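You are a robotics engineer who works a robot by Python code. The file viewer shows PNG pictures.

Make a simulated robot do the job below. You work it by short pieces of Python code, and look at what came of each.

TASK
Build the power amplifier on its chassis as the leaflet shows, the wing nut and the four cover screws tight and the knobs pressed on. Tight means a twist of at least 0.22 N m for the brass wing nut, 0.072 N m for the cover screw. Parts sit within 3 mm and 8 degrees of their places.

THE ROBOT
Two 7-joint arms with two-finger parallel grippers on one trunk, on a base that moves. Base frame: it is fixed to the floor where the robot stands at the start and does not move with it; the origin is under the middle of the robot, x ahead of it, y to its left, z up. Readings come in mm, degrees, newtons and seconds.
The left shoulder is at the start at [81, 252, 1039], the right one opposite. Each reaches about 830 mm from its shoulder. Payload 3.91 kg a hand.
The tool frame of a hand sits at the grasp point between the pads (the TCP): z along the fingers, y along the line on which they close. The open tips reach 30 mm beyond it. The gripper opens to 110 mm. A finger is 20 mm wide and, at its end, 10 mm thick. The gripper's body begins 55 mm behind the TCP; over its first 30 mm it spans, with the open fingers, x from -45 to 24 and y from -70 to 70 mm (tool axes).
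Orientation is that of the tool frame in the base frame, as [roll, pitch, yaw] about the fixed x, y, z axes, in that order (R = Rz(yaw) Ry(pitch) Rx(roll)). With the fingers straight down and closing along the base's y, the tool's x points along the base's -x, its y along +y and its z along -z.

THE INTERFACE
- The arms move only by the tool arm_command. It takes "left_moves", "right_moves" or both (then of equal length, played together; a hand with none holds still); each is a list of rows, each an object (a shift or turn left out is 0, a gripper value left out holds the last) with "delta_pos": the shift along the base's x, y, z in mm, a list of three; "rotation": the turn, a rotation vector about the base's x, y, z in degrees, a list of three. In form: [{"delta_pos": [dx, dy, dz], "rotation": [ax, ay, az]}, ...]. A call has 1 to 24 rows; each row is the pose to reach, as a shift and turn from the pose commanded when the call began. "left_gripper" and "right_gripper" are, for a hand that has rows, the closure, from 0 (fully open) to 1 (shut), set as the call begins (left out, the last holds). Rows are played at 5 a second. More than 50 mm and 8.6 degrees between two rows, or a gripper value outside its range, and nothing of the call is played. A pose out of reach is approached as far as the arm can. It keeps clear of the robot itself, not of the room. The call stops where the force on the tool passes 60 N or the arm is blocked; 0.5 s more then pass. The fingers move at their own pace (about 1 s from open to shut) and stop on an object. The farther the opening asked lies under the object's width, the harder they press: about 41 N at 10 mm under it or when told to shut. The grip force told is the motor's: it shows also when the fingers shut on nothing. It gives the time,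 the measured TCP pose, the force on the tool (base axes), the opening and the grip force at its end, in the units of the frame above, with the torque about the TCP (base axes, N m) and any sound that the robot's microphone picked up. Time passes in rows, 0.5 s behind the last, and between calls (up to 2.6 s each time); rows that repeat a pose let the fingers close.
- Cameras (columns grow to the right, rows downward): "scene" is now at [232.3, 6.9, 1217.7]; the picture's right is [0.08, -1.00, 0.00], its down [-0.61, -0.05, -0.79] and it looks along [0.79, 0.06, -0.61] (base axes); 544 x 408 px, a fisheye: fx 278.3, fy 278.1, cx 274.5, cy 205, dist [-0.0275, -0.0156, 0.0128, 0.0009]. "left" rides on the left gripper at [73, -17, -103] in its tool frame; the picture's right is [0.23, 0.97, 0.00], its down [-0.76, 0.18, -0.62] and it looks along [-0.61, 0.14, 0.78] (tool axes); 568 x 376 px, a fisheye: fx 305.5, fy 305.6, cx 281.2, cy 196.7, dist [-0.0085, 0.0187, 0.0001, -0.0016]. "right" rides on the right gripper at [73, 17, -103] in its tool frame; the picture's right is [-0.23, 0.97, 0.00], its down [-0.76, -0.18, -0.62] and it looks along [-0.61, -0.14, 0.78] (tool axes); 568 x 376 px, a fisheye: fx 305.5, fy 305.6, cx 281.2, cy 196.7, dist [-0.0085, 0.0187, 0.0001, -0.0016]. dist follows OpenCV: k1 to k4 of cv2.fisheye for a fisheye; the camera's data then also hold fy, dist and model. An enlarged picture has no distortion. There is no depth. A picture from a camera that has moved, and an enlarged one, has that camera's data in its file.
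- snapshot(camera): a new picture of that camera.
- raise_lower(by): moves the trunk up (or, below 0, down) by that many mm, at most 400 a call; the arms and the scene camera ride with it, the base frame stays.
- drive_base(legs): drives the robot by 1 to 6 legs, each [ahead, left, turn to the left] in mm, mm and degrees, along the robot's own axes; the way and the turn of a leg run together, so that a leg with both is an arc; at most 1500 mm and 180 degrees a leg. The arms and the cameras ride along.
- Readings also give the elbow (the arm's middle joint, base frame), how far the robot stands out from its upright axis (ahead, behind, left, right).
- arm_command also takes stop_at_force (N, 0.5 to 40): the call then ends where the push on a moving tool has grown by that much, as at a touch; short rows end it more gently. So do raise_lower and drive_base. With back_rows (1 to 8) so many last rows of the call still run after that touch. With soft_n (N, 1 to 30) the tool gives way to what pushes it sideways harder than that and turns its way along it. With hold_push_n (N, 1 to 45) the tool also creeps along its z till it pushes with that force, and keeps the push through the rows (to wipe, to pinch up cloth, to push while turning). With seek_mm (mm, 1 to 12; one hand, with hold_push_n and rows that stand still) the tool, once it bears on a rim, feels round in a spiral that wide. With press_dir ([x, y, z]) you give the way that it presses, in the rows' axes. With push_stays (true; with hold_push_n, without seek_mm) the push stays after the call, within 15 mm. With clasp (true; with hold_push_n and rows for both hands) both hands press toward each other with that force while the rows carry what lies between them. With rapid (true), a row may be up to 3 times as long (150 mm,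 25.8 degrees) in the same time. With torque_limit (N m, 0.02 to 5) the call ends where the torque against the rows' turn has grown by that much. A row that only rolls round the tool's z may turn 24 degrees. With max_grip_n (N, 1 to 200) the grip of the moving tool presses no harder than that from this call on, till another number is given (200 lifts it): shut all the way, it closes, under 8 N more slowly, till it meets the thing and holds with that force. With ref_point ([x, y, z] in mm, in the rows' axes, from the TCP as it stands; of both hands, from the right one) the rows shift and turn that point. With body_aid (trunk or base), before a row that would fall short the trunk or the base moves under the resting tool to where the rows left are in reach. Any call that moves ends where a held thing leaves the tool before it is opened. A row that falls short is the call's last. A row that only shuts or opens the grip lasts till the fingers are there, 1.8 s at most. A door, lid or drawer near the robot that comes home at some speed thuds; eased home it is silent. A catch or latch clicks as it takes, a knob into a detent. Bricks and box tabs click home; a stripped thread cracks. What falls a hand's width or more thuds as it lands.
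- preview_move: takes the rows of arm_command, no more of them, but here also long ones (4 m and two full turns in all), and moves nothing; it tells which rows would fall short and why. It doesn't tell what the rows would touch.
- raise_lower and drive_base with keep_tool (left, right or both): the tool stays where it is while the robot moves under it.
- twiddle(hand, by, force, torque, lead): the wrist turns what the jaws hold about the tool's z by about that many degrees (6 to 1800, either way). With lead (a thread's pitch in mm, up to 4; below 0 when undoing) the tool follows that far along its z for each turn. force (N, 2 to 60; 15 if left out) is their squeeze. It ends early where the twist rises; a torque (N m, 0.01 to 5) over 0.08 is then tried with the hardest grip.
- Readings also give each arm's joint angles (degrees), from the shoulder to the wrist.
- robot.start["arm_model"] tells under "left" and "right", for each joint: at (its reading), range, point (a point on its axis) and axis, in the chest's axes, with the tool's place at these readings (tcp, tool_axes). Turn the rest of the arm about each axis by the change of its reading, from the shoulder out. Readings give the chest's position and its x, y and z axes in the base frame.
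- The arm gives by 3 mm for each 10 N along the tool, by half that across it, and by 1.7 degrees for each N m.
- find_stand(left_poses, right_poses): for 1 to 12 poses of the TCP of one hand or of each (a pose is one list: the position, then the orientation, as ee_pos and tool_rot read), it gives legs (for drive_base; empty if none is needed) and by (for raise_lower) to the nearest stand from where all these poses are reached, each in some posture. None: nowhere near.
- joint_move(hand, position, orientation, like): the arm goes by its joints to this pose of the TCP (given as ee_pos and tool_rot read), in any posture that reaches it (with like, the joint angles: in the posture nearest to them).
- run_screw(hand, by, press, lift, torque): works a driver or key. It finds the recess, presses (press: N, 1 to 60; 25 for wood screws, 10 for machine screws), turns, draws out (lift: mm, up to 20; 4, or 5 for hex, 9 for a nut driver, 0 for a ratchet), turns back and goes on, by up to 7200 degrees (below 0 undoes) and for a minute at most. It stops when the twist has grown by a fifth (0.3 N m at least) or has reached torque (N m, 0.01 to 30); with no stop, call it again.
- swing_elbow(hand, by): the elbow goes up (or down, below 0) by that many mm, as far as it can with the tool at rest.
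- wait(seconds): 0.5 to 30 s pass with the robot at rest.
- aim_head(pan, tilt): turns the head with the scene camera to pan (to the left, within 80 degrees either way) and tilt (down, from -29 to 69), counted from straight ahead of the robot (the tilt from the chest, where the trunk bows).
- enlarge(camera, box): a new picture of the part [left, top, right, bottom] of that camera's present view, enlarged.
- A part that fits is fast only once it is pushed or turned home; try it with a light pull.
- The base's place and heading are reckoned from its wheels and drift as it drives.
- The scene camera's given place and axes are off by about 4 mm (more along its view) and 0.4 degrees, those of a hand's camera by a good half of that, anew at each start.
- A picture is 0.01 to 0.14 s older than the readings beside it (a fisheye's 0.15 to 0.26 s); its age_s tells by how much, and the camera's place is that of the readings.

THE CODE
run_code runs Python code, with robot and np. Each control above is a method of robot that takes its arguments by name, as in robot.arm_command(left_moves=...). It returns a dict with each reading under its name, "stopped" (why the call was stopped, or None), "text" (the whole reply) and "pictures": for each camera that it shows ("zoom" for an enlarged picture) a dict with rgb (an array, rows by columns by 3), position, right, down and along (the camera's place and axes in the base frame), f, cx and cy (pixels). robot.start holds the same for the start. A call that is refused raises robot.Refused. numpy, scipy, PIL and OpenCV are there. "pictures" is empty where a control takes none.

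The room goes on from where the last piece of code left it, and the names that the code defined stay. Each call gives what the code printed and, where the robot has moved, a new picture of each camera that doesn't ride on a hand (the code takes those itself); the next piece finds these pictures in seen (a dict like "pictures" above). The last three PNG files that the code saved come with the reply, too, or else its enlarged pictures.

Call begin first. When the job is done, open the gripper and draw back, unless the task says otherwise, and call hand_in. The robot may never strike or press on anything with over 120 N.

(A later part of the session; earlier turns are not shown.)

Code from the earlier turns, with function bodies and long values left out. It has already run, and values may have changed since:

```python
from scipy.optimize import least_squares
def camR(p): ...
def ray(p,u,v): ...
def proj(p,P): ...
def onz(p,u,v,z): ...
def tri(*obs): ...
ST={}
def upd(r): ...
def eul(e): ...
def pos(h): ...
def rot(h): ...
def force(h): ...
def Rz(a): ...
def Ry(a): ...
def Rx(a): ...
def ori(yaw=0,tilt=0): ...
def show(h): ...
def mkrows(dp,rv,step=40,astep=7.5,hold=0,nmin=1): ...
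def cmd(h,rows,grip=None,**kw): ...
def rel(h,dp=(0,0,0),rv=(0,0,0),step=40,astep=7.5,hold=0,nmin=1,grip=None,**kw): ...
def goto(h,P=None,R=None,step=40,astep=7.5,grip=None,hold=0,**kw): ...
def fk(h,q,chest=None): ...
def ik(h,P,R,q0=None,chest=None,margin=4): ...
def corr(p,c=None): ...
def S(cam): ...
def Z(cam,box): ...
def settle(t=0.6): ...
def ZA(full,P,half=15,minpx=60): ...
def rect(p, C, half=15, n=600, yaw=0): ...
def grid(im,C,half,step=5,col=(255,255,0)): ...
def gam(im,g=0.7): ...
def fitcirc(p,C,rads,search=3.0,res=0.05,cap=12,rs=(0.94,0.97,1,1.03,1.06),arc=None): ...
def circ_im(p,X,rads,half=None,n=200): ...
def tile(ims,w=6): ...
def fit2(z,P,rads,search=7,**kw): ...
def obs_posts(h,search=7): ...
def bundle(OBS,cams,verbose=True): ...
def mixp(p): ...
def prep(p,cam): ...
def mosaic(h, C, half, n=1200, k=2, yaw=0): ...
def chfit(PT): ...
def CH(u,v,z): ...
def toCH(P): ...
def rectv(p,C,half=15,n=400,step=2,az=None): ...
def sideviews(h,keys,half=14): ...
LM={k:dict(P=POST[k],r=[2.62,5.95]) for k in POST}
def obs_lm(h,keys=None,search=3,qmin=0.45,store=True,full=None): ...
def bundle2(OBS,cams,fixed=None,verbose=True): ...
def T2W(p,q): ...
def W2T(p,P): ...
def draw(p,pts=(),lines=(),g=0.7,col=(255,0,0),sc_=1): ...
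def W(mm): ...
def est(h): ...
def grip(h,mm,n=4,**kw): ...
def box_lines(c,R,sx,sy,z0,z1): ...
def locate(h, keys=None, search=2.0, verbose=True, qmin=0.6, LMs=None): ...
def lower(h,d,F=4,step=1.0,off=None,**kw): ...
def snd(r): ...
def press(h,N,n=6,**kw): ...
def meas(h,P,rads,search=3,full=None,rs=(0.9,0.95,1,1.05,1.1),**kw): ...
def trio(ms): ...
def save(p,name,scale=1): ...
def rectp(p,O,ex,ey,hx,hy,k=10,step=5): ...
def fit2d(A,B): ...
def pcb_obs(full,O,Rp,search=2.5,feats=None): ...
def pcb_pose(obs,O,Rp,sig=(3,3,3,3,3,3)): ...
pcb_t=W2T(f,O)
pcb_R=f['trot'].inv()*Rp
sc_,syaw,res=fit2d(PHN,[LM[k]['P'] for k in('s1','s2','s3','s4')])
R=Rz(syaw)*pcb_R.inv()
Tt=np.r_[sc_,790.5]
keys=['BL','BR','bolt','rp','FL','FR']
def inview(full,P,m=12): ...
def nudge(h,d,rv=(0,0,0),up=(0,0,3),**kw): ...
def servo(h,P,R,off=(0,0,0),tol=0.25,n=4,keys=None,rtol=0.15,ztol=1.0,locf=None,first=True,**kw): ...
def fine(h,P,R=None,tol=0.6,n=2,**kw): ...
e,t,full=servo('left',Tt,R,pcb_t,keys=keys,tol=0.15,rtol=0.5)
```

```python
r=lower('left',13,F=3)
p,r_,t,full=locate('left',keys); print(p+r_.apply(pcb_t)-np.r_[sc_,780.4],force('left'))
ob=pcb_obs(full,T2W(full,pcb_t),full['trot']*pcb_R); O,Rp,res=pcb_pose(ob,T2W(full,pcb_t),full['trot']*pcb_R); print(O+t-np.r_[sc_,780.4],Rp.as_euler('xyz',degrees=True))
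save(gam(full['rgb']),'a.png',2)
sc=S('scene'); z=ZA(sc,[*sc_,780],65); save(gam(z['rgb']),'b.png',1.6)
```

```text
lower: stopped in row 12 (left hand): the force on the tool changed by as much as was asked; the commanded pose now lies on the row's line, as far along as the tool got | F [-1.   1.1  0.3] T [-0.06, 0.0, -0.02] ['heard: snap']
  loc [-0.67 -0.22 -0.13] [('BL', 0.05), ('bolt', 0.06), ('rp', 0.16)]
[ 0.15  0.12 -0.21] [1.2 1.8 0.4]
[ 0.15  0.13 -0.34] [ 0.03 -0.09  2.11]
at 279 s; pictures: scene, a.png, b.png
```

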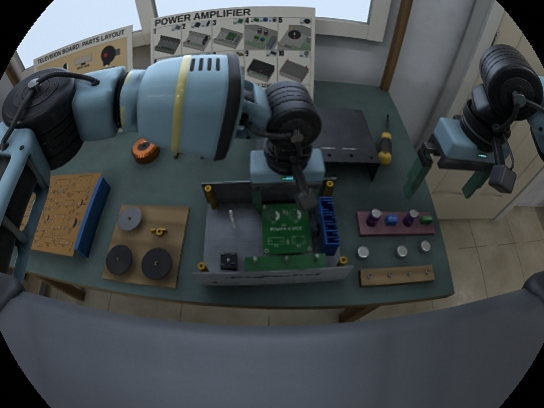

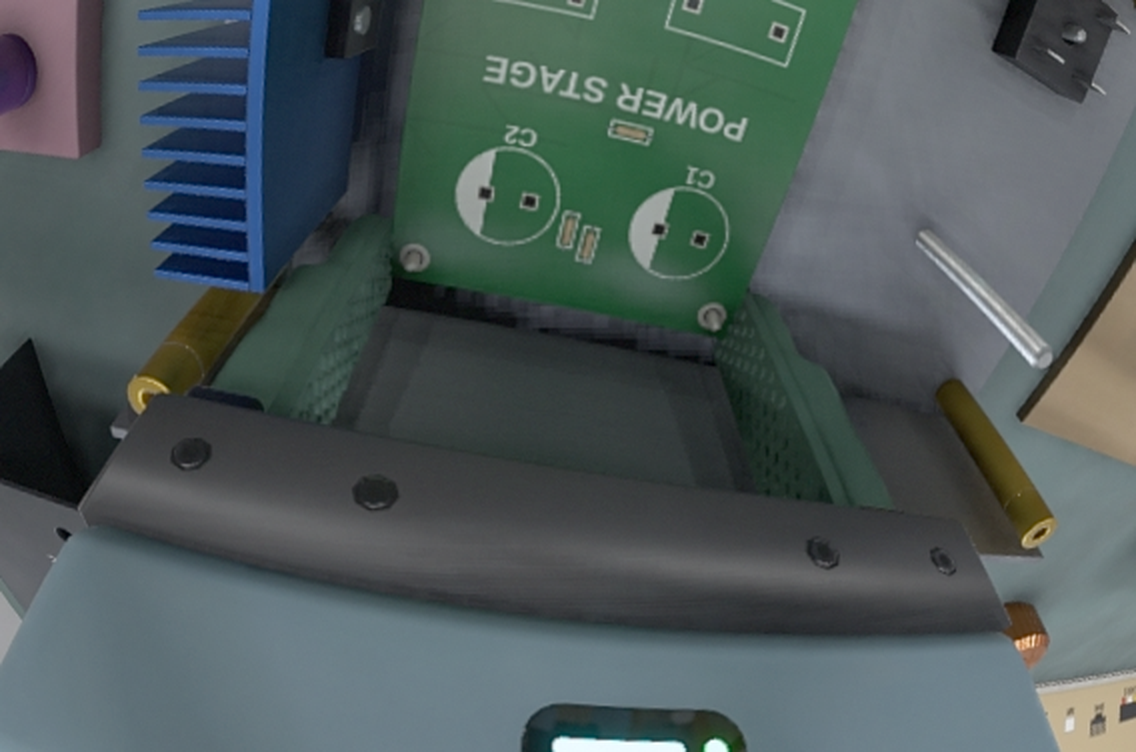

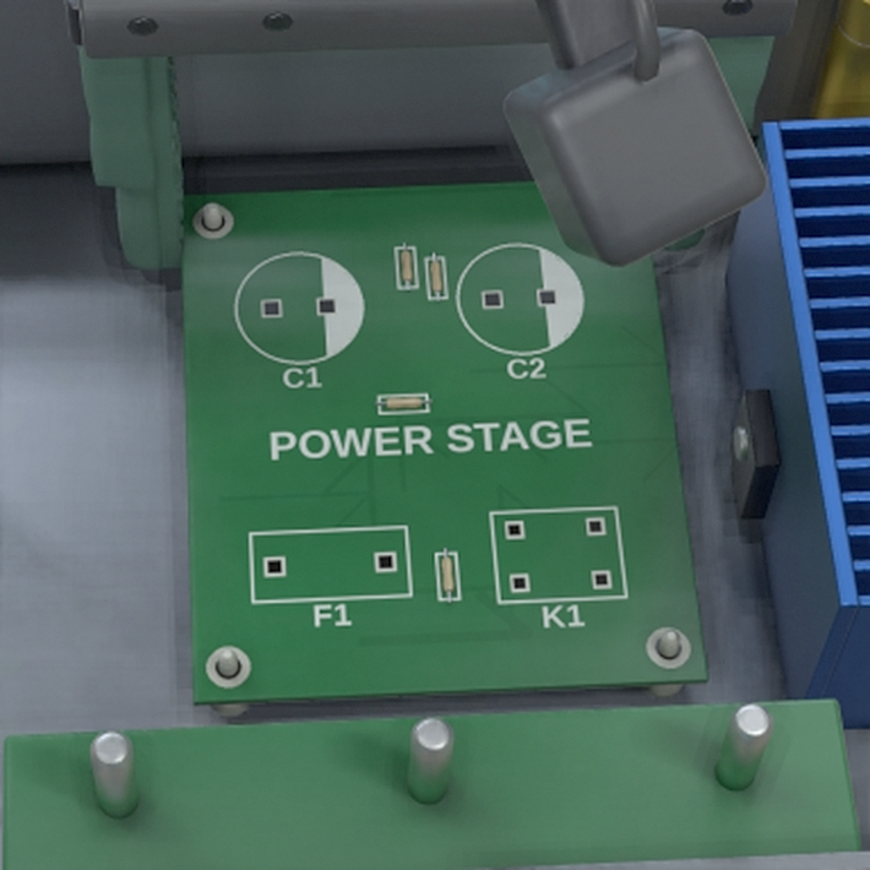

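```python
press('left',5,n=4); grip('left',91); rel('left',[1,0,20],step=4); rel('left',[0,0,70],step=20); show('left')
settle(); f=S('left'); O=np.r_[sc_,780.4]; Rp=Rz(syaw)
p,r_,t,f=locate('left',keys); ob=pcb_obs(f,O,Rp); O,Rp,res=pcb_pose(ob,O,Rp); print(len(ob),O+t,Rp.as_euler('xyz',degrees=True))
PCB_O=O+t; PCB_R=Rz(Rp.as_euler('xyz',degrees=True)[2])
for k in('s1','s2','s3','s4'): LM[k]['off']=True
goto('left',[740,260,930],ori(0),grip=0)
goto('right',[745,-235,880],ori(0,18)); settle(); show('right')
C=[690,-215,775]; m1=mosaic('right',C,90,1500,3); save(grid(gam(m1),C,90,10),'b.png'); pr1=S('right'); print(pr1['position'])
```

```text
press [784.8 -23.1 804.7] [0.5 1.5 3.7] [-0.08, 0.01, 0.01] []
left pos [785.6 -23.8 892. ] rot [179.8, -0.1, -178.2] F [-0.5  0.  -0.4] T [0.0, -0.01, 0.01] w 91.0 g 0.0 J [133.9, 8.4, -101.6, 90.8, -78.2, 80.3, -97.8] stop: None
  loc [-0.63 -0.61 -0.36] [('BL', 0.16), ('BR', 0.11), ('bolt', 0.03)]
9 [736.65 -25.25 779.62] [-0.04 -0.72  2.12]
right pos [ 743.8 -234.   880.7] rot [179.9, -17.9, 180.0] F [ 0.1 -0.2  1.2] T [0.0, -0.01, 0.01] w 109.9 g 0.1 J [131.4, 47.4, -103.5, 107.6, -70.5, 91.2, -122.1] stop: None
[ 702.22 -217.14 1007.9 ]
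at 289 s; pictures: scene, b.png
```

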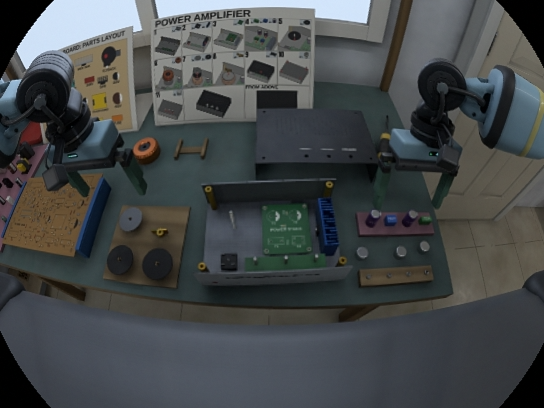

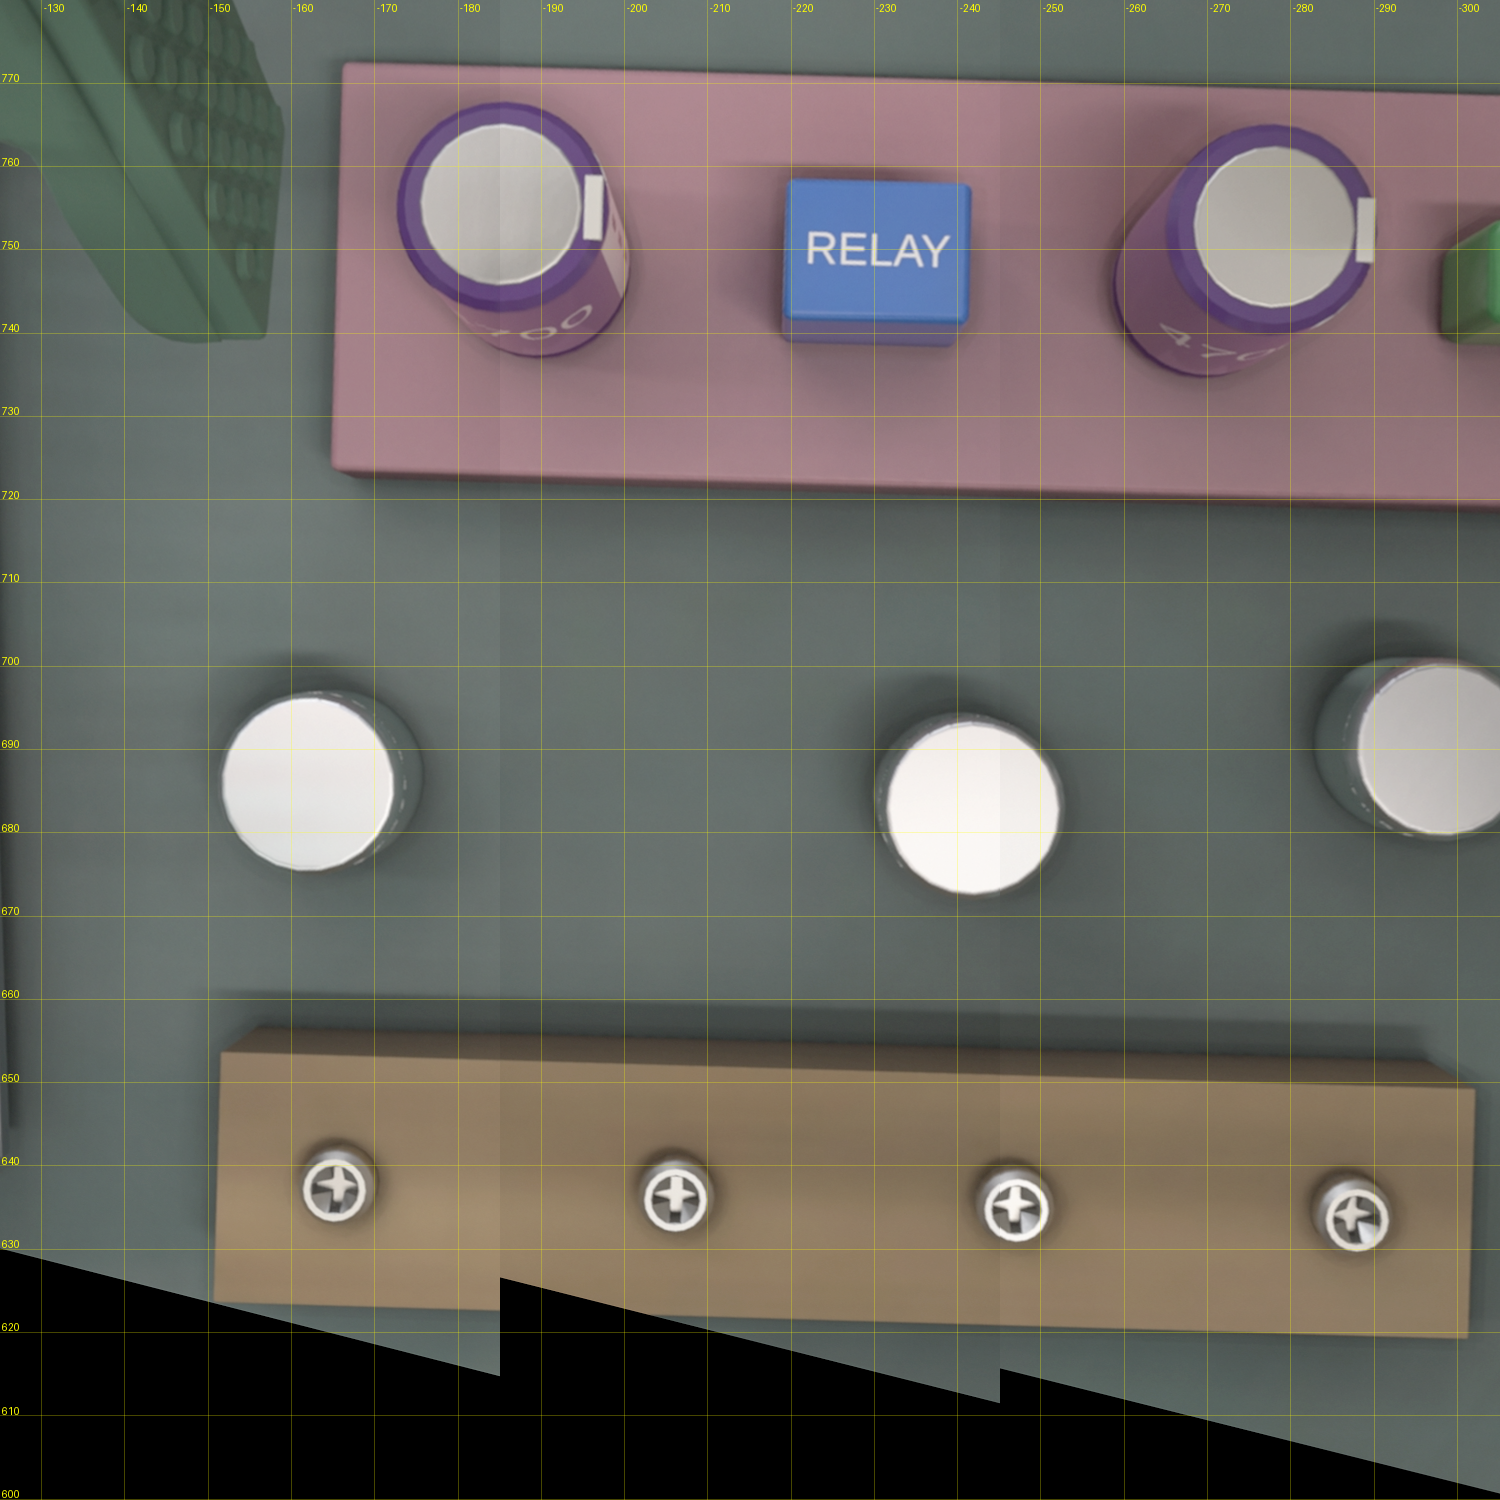

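```python
IMS=[]
CP={'ca':np.array([748.5,-189.3,800]),'cb':np.array([746.3,-269.3,800])}
mc={k:[meas('right',P,8.4,3,full=pr1)] for k,P in CP.items()}
goto('right',[750,-290,870],ori(0,10)); settle(); f1=S('right'); print(f1['position'])
mc['cb'].append(meas('right',CP['cb'],8.4,3,full=f1))
C=np.array([745,-308,782.]); z1=ZA(f1,C,25); A=grid(gam(rect(z1,C,22,660)),C,22,2)
C2=np.array([747,-229,785.]); zr1=ZA(f1,C2,25)
goto('right',[715,-265,860],ori(0,-8)); settle(); f2=S('right'); print(f2['position'])
for k in CP: mc[k].append(meas('right',CP[k],8.4,4,full=f2))
for k in CP: print(k,[(m['X'],m['r'],round(m['q'],2)) for m in mc[k]],trio([m for m in mc[k] if m['q']>.6]))
z2=ZA(f2,C,25); B=grid(gam(rect(z2,C,22,660)),C,22,2)
zr2=ZA(f2,C2,25); D=grid(gam(rect(zr2,C2,22,660)),C2,22,2); E=grid(gam(rect(zr1,C2,22,660)),C2,22,2)
save(tile([A,B,E,D],2),'a.png'); save(tile(IMS,6),'b.png')
```

```text
[ 691.54 -272.98  989.21]
[ 622.13 -248.61  956.59]
ca [(array([ 749.76, -188.56,  800.  ]), array([8.53]), np.float64(1.0)), (array([ 746.14, -185.74,  800.  ]), array([7.64]), np.float64(0.19))] (array([ 685.93, -226.93, 1079.11]), array([0.]))
cb [(array([ 747.32, -271.4 ,  800.  ]), array([8.61]), np.float64(0.99)), (array([ 748.3 , -269.42,  800.  ]), array([8.61]), np.float64(0.99)), (array([ 750.86, -270.38,  800.  ]), array([9.2]), np.float64(0.41))] (array([ 745.88, -269.51,  807.47]), array([0.18, 0.18]))
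at 292 s; pictures: scene, a.png, b.png
```

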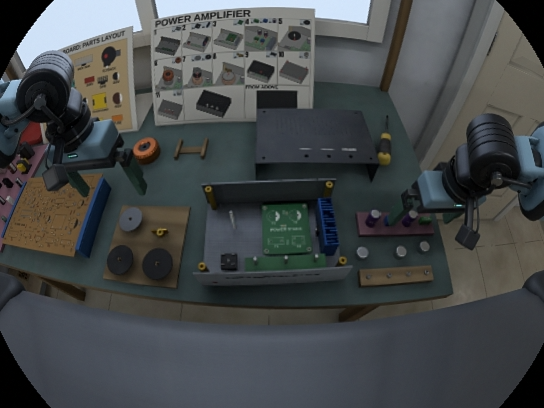

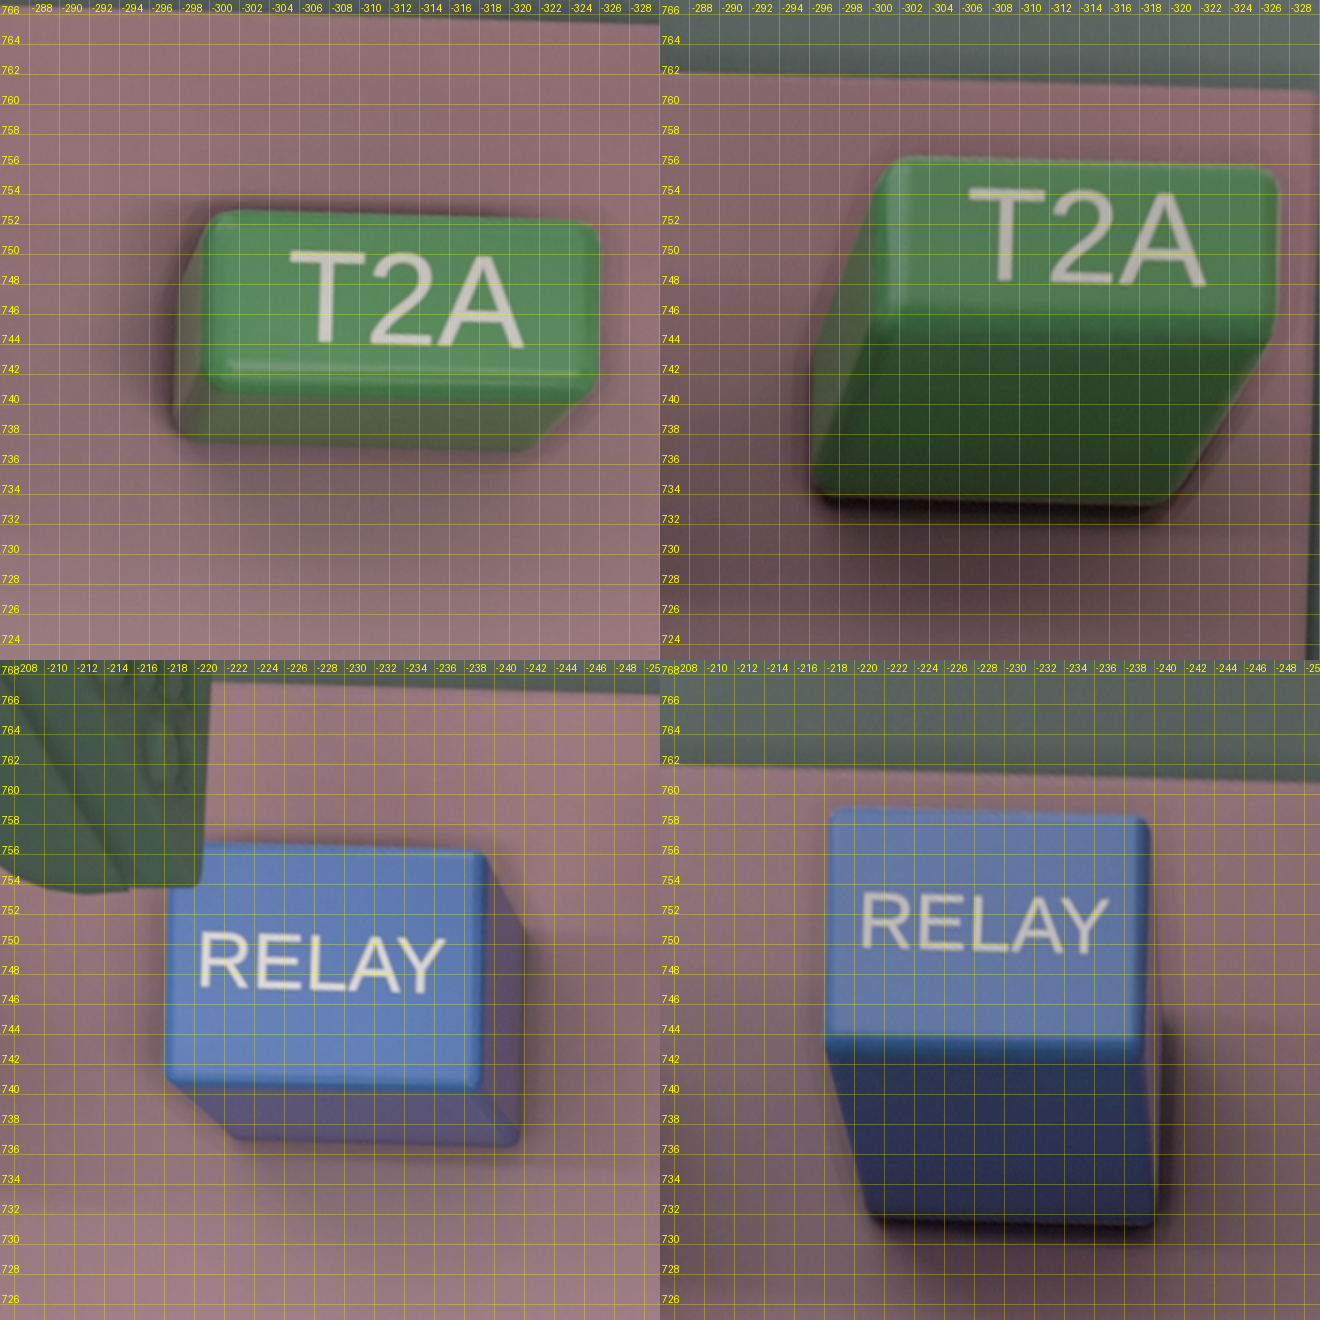

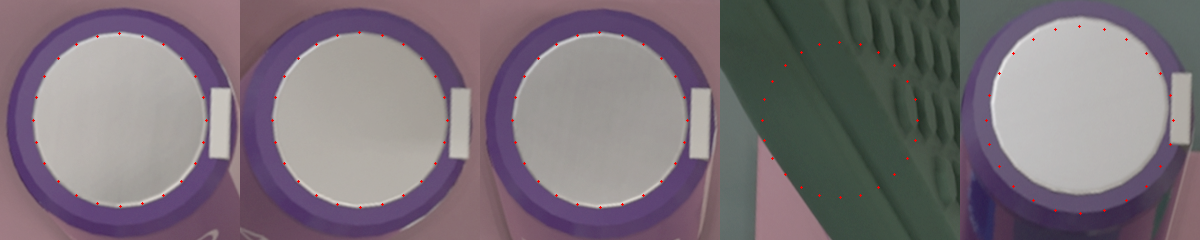

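```python
IMS=[]
def pick_round(h,P,rad,ztcp,yaw,opening,N=25,search=3,hover=25):
    # P: centre of the top circle; centres the hand on it by sight, descends and grips
    R=ori(yaw); P=np.array(P,float)
    goto(h,[P[0],P[1],ztcp+hover],R,step=20,grip=W(opening)); nudge(h,[0,0,0])
    for i in range(3):
        m=meas(h,P,rad,search); e=m['X']-m['p']['tcp']; print('  top',m['X'],m['r'],round(m['q'],2),'e',e[:2])
        if m['q']<0.6: raise RuntimeError('not found')
        if np.linalg.norm(e[:2])<0.7: break
        nudge(h,[e[0],e[1],0])
    z0=m['p']['tcp'][2]
    r=rel(h,[e[0]*.5,e[1]*.5,ztcp-z0],step=2,hold=1,stop_at_force=4)
    if r['stopped']: raise RuntimeError(r['stopped'])
    m=meas(h,P,rad,search); print('  before grip',W2T(m['p'],m['X']),m['p']['tcp'])
    grip(h,0,n=6,max_grip_n=N); show(h)
    m=meas(h,P,rad,search); a=W2T(m['p'],m['X']); print('  in hand',a,m['r'],m['q'],m['p']['tcp'])
    return a
Pa=onz(mc['ca'][0]['p'],*mc['ca'][0]['uv'],807.7); print(Pa)
goto('right',[740,-200,880],ori(-1.6))
a0=pick_round('right',Pa,8.3,823,-1.6,34)
r=rel('right',[0,0,16],step=2,hold=1,stop_at_force=15); print(r['stopped'],snd(r),force('right'))
rel('right',[0,0,50],step=15); settle(); f=S('right'); m=meas('right',T2W(f,a0),8.3,2,full=f); print(W2T(f,m['X']),m['r'])
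z=ZA(f,T2W(f,a0+[0,0,20]),30); save(draw(z,g=.55,sc_=1.5),'a.png')
sc=S('scene'); z=ZA(sc,T2W(f,a0+[0,0,25]),35); save(draw(z,g=.55,sc_=1.5),'b.png')
```

```text
[ 748.   -189.62  807.7 ]
  top [ 748.4  -189.74  807.7 ] [8.3] 1.0 e [-2.42  2.53]
  top [ 748.12 -189.96  807.7 ] [8.26] 1.0 e [0.49 0.42]
  before grip [ 0.78 -0.17 14.33] [ 748.23 -188.46  822.03]
right pos [ 747.  -188.8  822.2] rot [-179.9, 0.0, 178.7] F [-1.  -0.3 -0.6] T [-0.01, 0.03, 0.01] w 20.8 g 23.5 J [124.0, 44.5, -104.9, 117.5, -94.4, 77.7, -105.7] stop: None
  in hand [ 0.87  0.07 14.38] [8.18] 0.9914311972336756 [ 748.23 -188.56  822.08]
None [] [-0.8  0.1  0.2]
[ 0.85  0.09 14.38] [8.22]
at 307 s; pictures: scene, a.png, b.png
```

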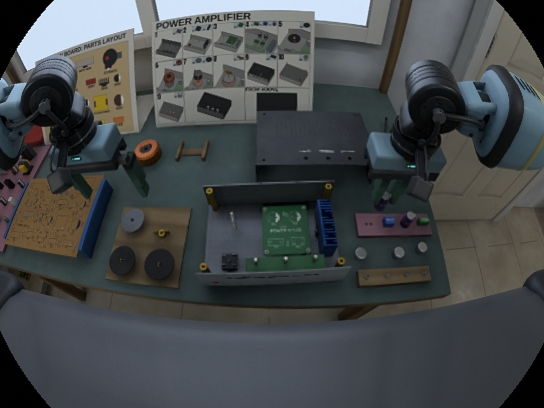

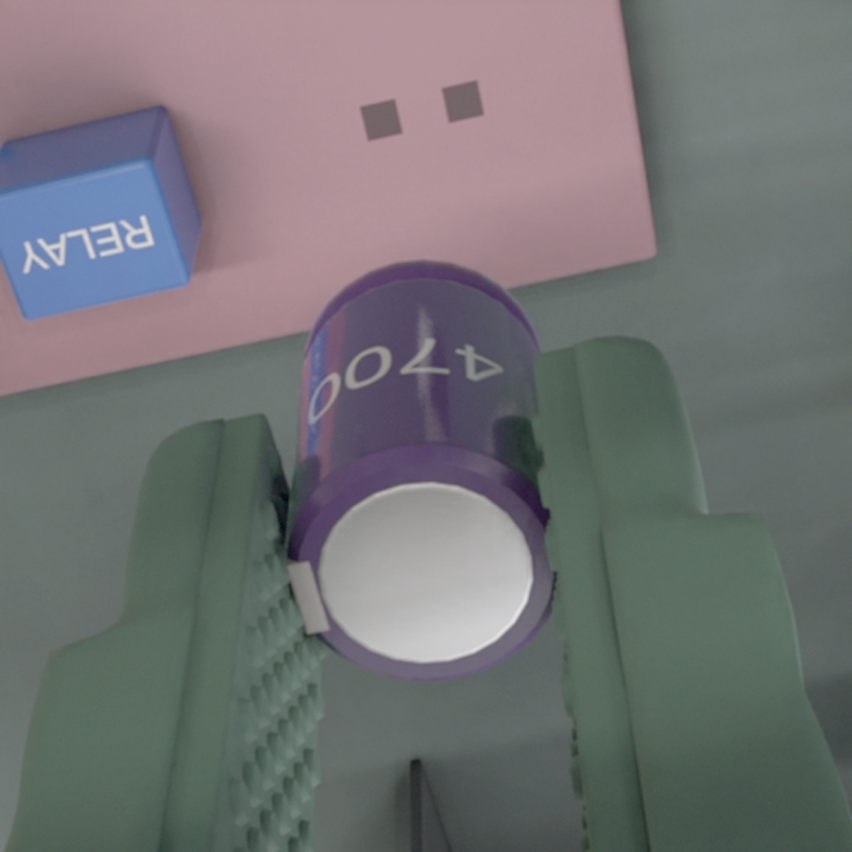

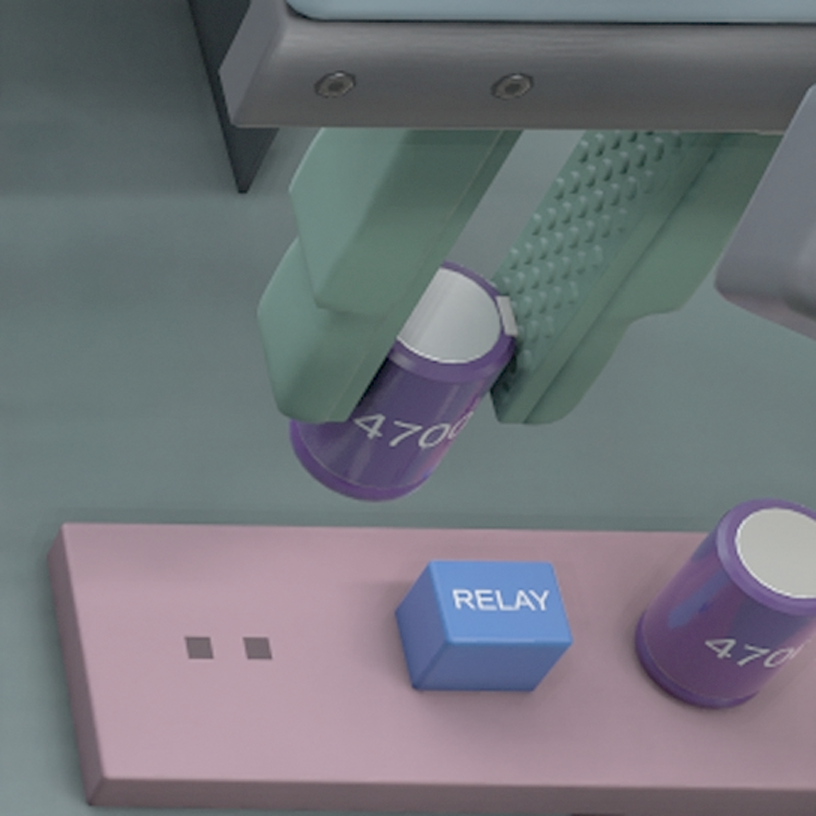

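```python
print(ST['chest position'],ST['trunk travel left (down, up)'])
goto('right',[740,-100,940],ori(0,0)); goto('right',[700,-50,950],ori(0,45)); settle(); show('right')
f=S('right'); sc=S('scene')
def scene_fix(keys=('FL','FR','BL','BR','bolt')):
    sc=S('scene'); obs=obs_lm('scene',list(keys),4,0.6,False,sc); A=np.eye(3)/0.7**2; b=np.zeros(3)
    for o in obs:
        O,d=ray(o['p'],*o['uv']); M=(np.eye(3)-np.outer(d,d))/0.15**2; A+=M; b+=M@(LM[o['k']]['P']-O)
    return sc,np.linalg.solve(A,b),len(obs)
sc,ts,n=scene_fix(); print(ts,n)
O=T2W(f,[a0[0],0,45]); z=ZA(sc,O,30); z['position']=z['position']+ts
save(rectp(z,O,f['trot'].apply([0,-1,0]),f['trot'].apply([0,0,1]),25,35,14,5),'a.png')
```

```text
[358.0, -1.2, 1087.8] [-341.0, 174.0]
right pos [702.8 -50.6 951.7] rot [179.7, -44.9, -179.6] F [-0.3 -0.8 -0.1] T [-0.01, -0.02, 0.0] w 20.8 g 23.8 J [125.3, 17.9, -93.3, 87.6, -43.8, 102.9, -106.6] stop: None
[-0.04 -0.    0.05] 4
at 310 s; pictures: scene, a.png
```

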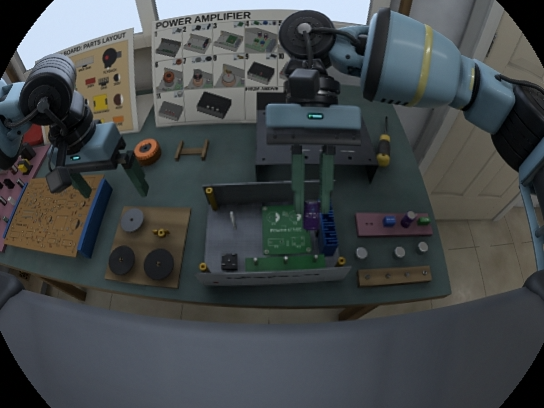

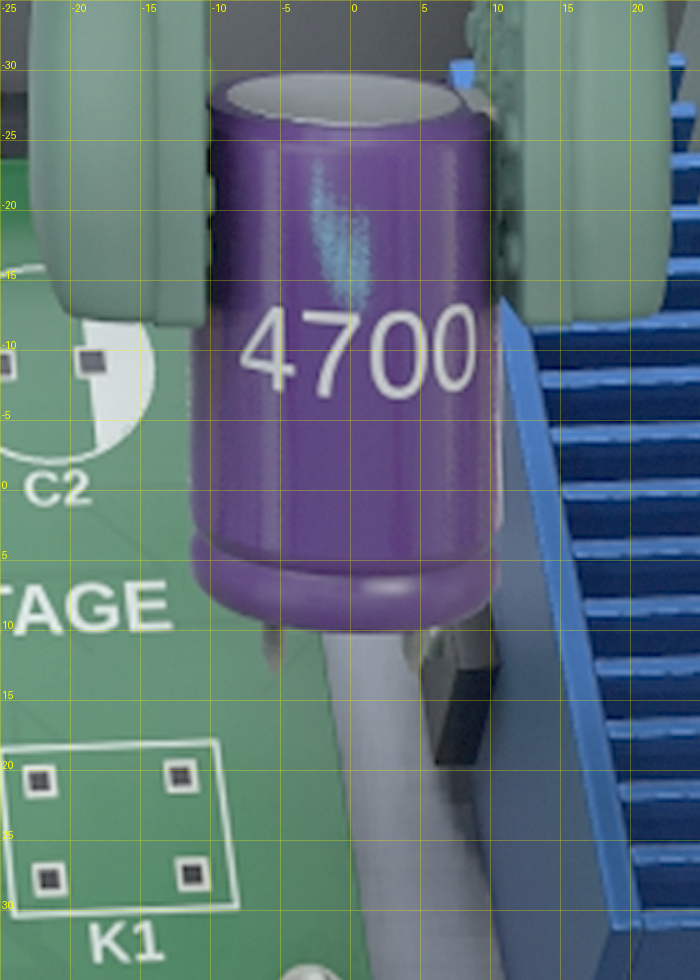

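```python
PFE=[(25,27),(25,17),(25,-13),(25,-23),(-3,24),(-3,-24),(-3,0),(10.5,22),(10.5,-18),(-26,28.5),(-26,9.5),(-21,-13),(-21,-27),(-31,-13),(-31,-27),(-35.5,19),(-36.5,-20)]
def loc_pcb(h,keys=None):
    settle(0.6); full=S(h); ob=pcb_obs(full,PCB_O,PCB_R,feats=keys)
    Ms=[];bs=[]
    for (u,v),(c,d),q in ob:
        M=np.eye(3)-np.outer(d,d); Ms.append(M); bs.append(M@(PCB_O+PCB_R.apply([u,v,0])-c))
    t=least_squares(lambda t:np.concatenate([t/np.array([.6,.6,.35])]+[(M@t-b)/0.1 for M,b in zip(Ms,bs)]),np.zeros(3),loss='soft_l1').x
    print('  locpcb',t,len(ob),'max',max([round(float(np.linalg.norm(M@t-b)),2) for M,b in zip(Ms,bs)] or [0]))
    return full['tcp']+t,full['trot'],t,full
def PB(u,v,z=0): return PCB_O+PCB_R.apply([u,v,z])
PCB_O=np.array([736.65,-25.2,780.3])
R=ori(syaw+0.3)
goto('right',[730,-30,930],ori(0,15)); goto('right',[745,-50,890],ori(0,8))
p,r_,t,f=locate('right',['BL','BR','FL','FR','bolt','rp']); ob=pcb_obs(f,PCB_O,PCB_R); O,Rp,res=pcb_pose(ob,PCB_O,PCB_R); print(len(ob),O+t,Rp.as_euler('xyz',degrees=True))
off=np.array([0.5,0.05,56.0]); T=PB(25,22,4)
goto('right',T+[0,0,56+25],R,step=15); goto('right',T+[0,0,56+4],R,step=8)
e,t,full=servo('right',T,R,off,locf=loc_pcb,rtol=0.6,tol=0.3)
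z=ZA(full,T,30); save(draw(z,pts=[T2W(z,off+[0,5,4]),T2W(z,off+[0,-5,4])],g=.6,sc_=1.5),'a.png')
```

```text
loc [-0.04 -0.46 -0.59] [('BL', 0.12), ('FR', 0.03), ('bolt', 0.06)]
14 [736.65 -25.35 780.16] [ 0.06 -0.12  2.15]
  locpcb [-0.23  0.6   0.04] 15 max 0.13
  err [ 0.7  -0.97 -3.66] [-0.23 -0.27 -0.07]
  locpcb [-0.77  1.16 -0.02] 15 max 0.11
  err [-0.27  0.05  0.09] [-0.22 -0.33 -0.04]
at 318 s; pictures: scene, a.png
```

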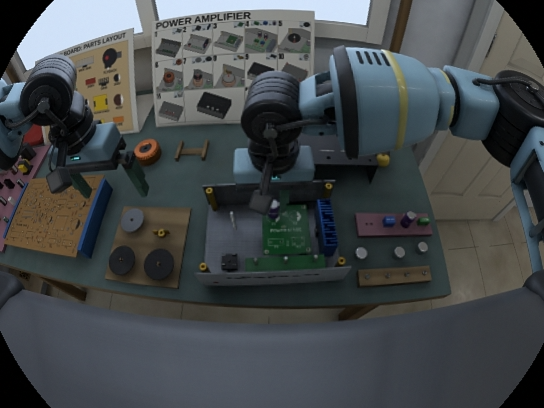

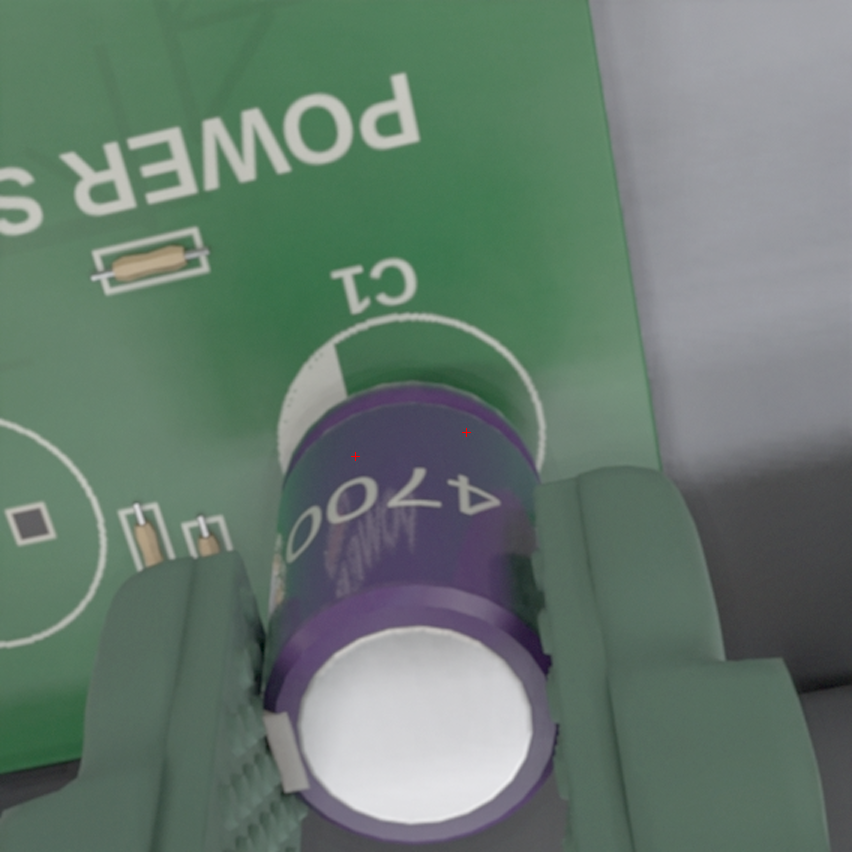

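```python
r=lower('right',13,F=3)
p,r_,t,full=loc_pcb('right'); print(PCB_R.inv().apply(p+r_.apply(off)-PCB_O),force('right'))
z=ZA(full,T,30); save(draw(z,g=.6,sc_=1.5),'a.png')
```

```text
lower: stopped in row 5 (right hand): the force on the tool changed by as much as was asked; the commanded pose now lies on the row's line, as far along as the tool got | F [-0.7  0.  -0.6] T [0.0, -0.02, -0.03] []
  locpcb [-0.28  1.01 -0.56] 15 max 0.14
[24.52 21.21  1.17] [-0.4 -0.2  0.5]
at 320 s; pictures: scene, a.png
```

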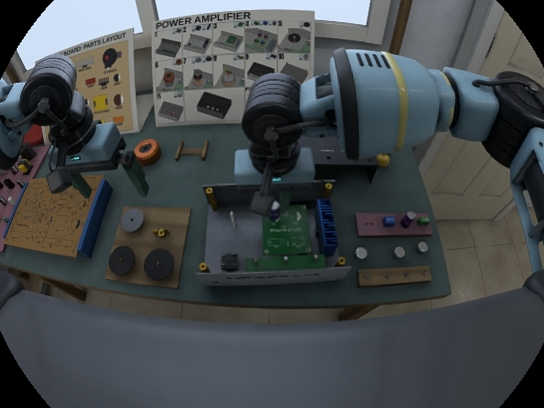

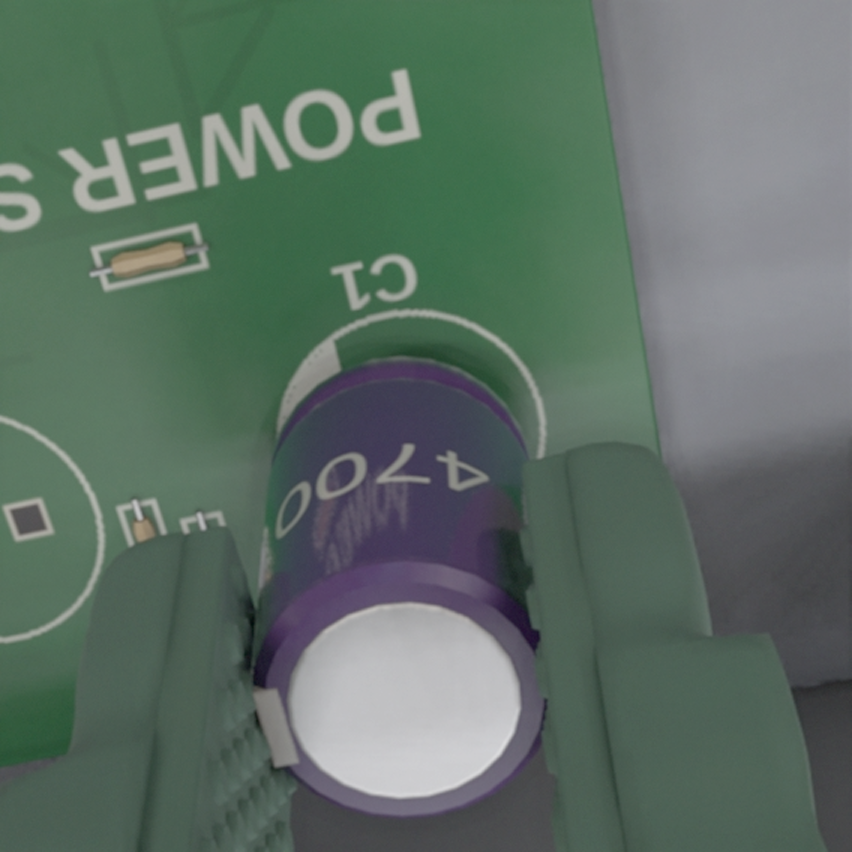

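```python
def insert(h,target,off,locf,depth,F=3,tries=5,keys=None,need=2.5):
    # target: world point where tool point off just touches; lower with corrections until it has sunk by need
    for i in range(tries):
        p,r_,t,full=locf(h,keys); e=np.asarray(target)-(p+r_.apply(off)); print('  e',e,'F',force(h))
        if e[2]>need: return True,e,full
        if np.linalg.norm(e[:2])>0.35:
            up=max(0,1.5+e[2]); rel(h,[e[0],e[1],up],hold=2)
            p,r_,t,full=locf(h,keys); e=np.asarray(target)-(p+r_.apply(off)); print('  e2',e)
        lower(h,depth-e[2]+2,F=F)
    p,r_,t,full=locf(h,keys); e=np.asarray(target)-(p+r_.apply(off)); print('  e',e)
    return e[2]>need,e,full
ok,e,full=insert('right',PB(25,22),off,loc_pcb,6,tries=1)
z=ZA(full,T,30); save(draw(z,g=.6,sc_=1.5),'a.png')
```

```text
locpcb [-0.28  1.06 -0.56] 15 max 0.14
  e [ 0.45  0.8  -1.17] F [-0.4  0.2 -0.3]
  locpcb [-0.38  0.76  0.41] 15 max 0.15
  e2 [ 0.46  0.09 -1.17]
lower: stopped in row 4 (right hand): the force on the tool changed by as much as was asked; the commanded pose now lies on the row's line, as far along as the tool got | F [-0.3  0.1 -0.7] T [0.02, -0.01, 0.0] []
  locpcb [-0.32  0.87 -0.51] 15 max 0.17
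  e [ 0.53 -0.65 -0.13]
at 324 s; pictures: scene, a.png
```

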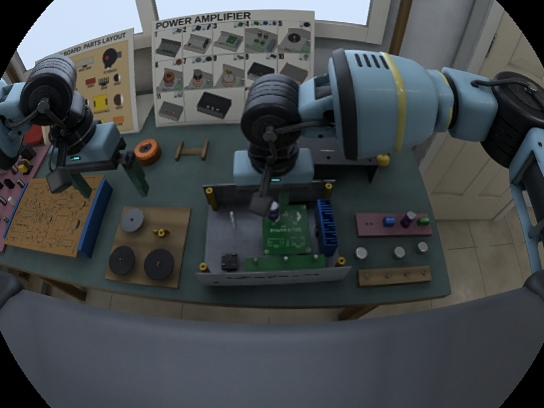

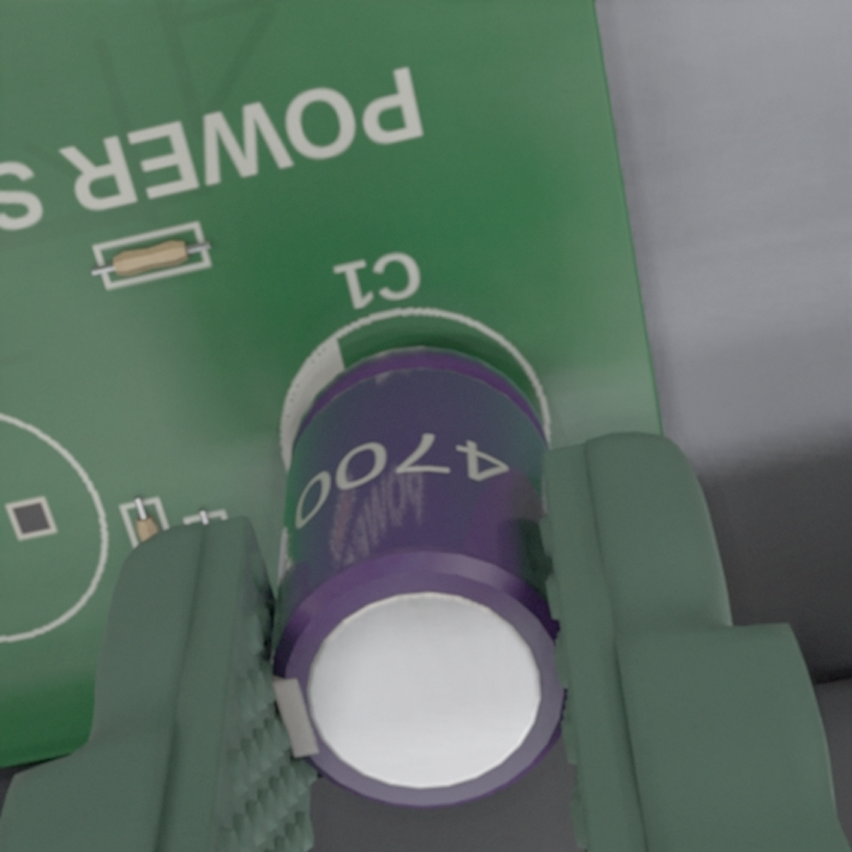

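```python
r=grip('right',0,n=3,max_grip_n=40); show('right')
rel('right',[0.7,-0.4,1.5],hold=2)
r=cmd('right',[{'delta_pos':[0,0,0]}]*6,hold_push_n=8,seek_mm=2); print(snd(r),force('right'))
p,r_,t,full=loc_pcb('right'); print(PCB_R.inv().apply(p+r_.apply(off)-PCB_O),force('right'))
m=meas('right',T2W(full,a0),8.3,2,full=full); print(W2T(full,m['X']),m['r'])
z=ZA(full,T,30); save(draw(z,g=.6,sc_=1.5),'a.png')
```

```text
right pos [761.1  -2.7 837.1] rot [179.9, -0.2, -177.5] F [-0.3  0.7 -0.1] T [0.04, 0.06, 0.02] w 20.2 g 40.2 J [126.6, 12.5, -104.2, 98.6, -86.8, 76.3, -97.6] stop: None
['the right tool went since the first touch: [-0.8, 1.4, -5.8]', 'heard: snap', 'stopped in row 6 (right hand): it sank and bears again, or is held from two sides; the commanded pose is now the measured one'] [-0.4  0.3 -0.7]
  locpcb [-1.14 -0.37 -0.86] 15 max 0.15
[24.57 22.59 -4.75] [-0.2  0.6  0.3]
[ 0.83  0.17 14.38] [8.13]
at 332 s; pictures: scene, a.png
```

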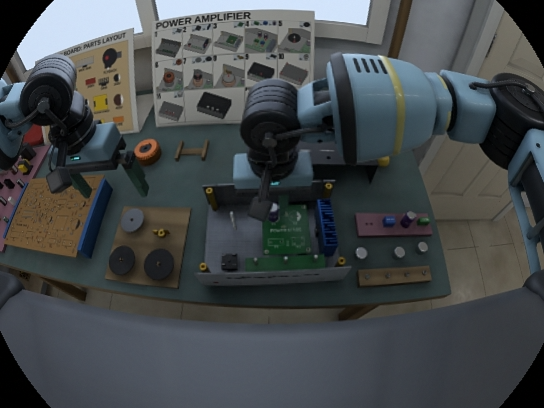

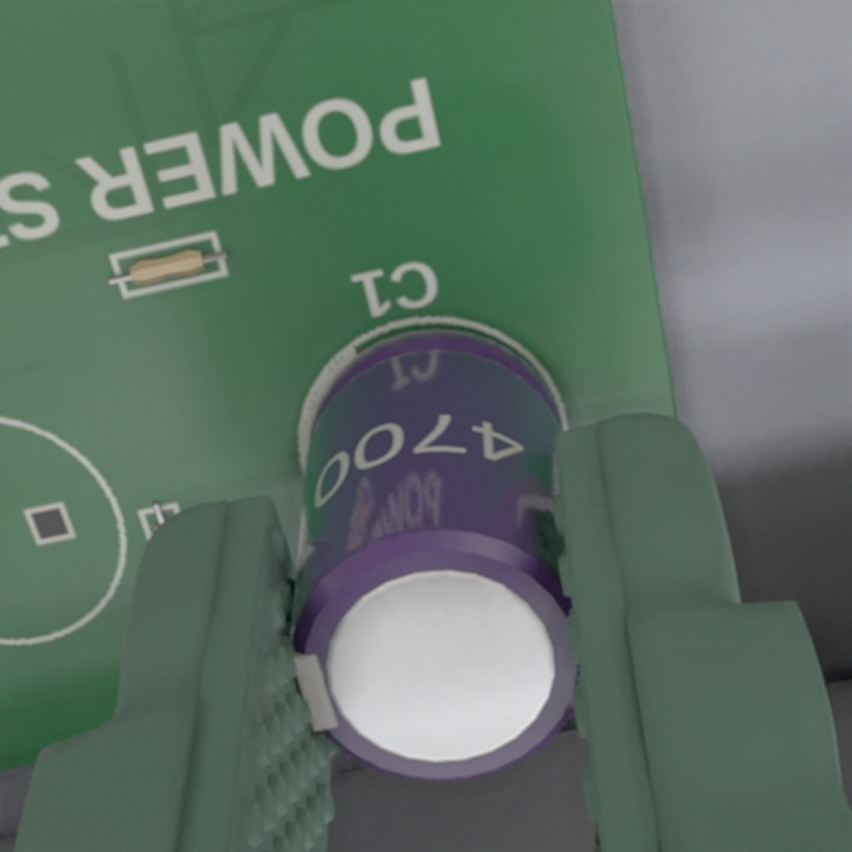

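```python
press('right',12,n=6); p,r_,t,full=loc_pcb('right'); print(PCB_R.inv().apply(p+r_.apply(off)-PCB_O),force('right'))
grip('right',30); rel('right',[0,0,25],step=5); rel('right',[0,0,40],step=20)
p,r_,t,full=loc_pcb('right'); m=meas('right',PB(25,22,35),8.25,3,full=full); print('C1 top',PCB_R.inv().apply(m['X']+t-PCB_O),m['r'])
save(gam(full['rgb']),'b.png',1.5)
IMS=[]
goto('right',[745,-265,890],ori(-1.6),step=30)
Pb=np.array([745.9,-269.6,807.5])
a0=pick_round('right',Pb,8.25,823,-1.6,34,N=40)
r=rel('right',[0,0,16],step=2,hold=1,stop_at_force=15); print(r['stopped'],snd(r),force('right'))
rel('right',[0,0,55],step=15); settle(); f=S('right'); m=meas('right',T2W(f,a0),8.25,2,full=f); print(W2T(f,m['X']),m['r'])
z=ZA(f,T2W(f,a0+[0,0,20]),30); save(draw(z,g=.55,sc_=1.2),'a.png')
```

```text
press [761.2  -2.  832.1] [-1.6 -2.2 10.4] [-0.04, 0.09, 0.04] []
  locpcb [-1.14 -0.43 -0.83] 15 max 0.15
[24.57 22.61 -4.82] [-0.2 -1.9 10.8]
  locpcb [-0.56  0.51 -0.15] 15 max 0.18
C1 top [25.16 22.49 34.85] [8.29]
  top [ 744.78 -268.76  807.5 ] [8.25] 1.0 e [-0.75  1.43]
  top [ 745.46 -269.58  807.5 ] [8.29] 1.0 e [ 0.77 -0.37]
  top [ 745.2  -269.28  807.5 ] [8.25] 0.99 e [-1.11  0.65]
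  before grip [-0.68 -0.31 16.86] [ 745.18 -269.99  824.36]
right pos [ 744.1 -270.4  825. ] rot [180.0, 0.2, 178.4] F [-0.5  0.4  0.2] T [-0.04, 0.0, 0.0] w 20.5 g 40.8 J [122.7, 58.1, -102.8, 119.6, -95.5, 79.4, -116.6] stop: None
  in hand [-0.74 -0.12 16.96] [8.29] 0.9985455040825113 [ 745.18 -270.    824.46]
None [] [ 0.8 -0.7 -0.1]
[-0.74 -0.1  16.96] [8.29]
at 356 s; pictures: scene, b.png, a.png
```

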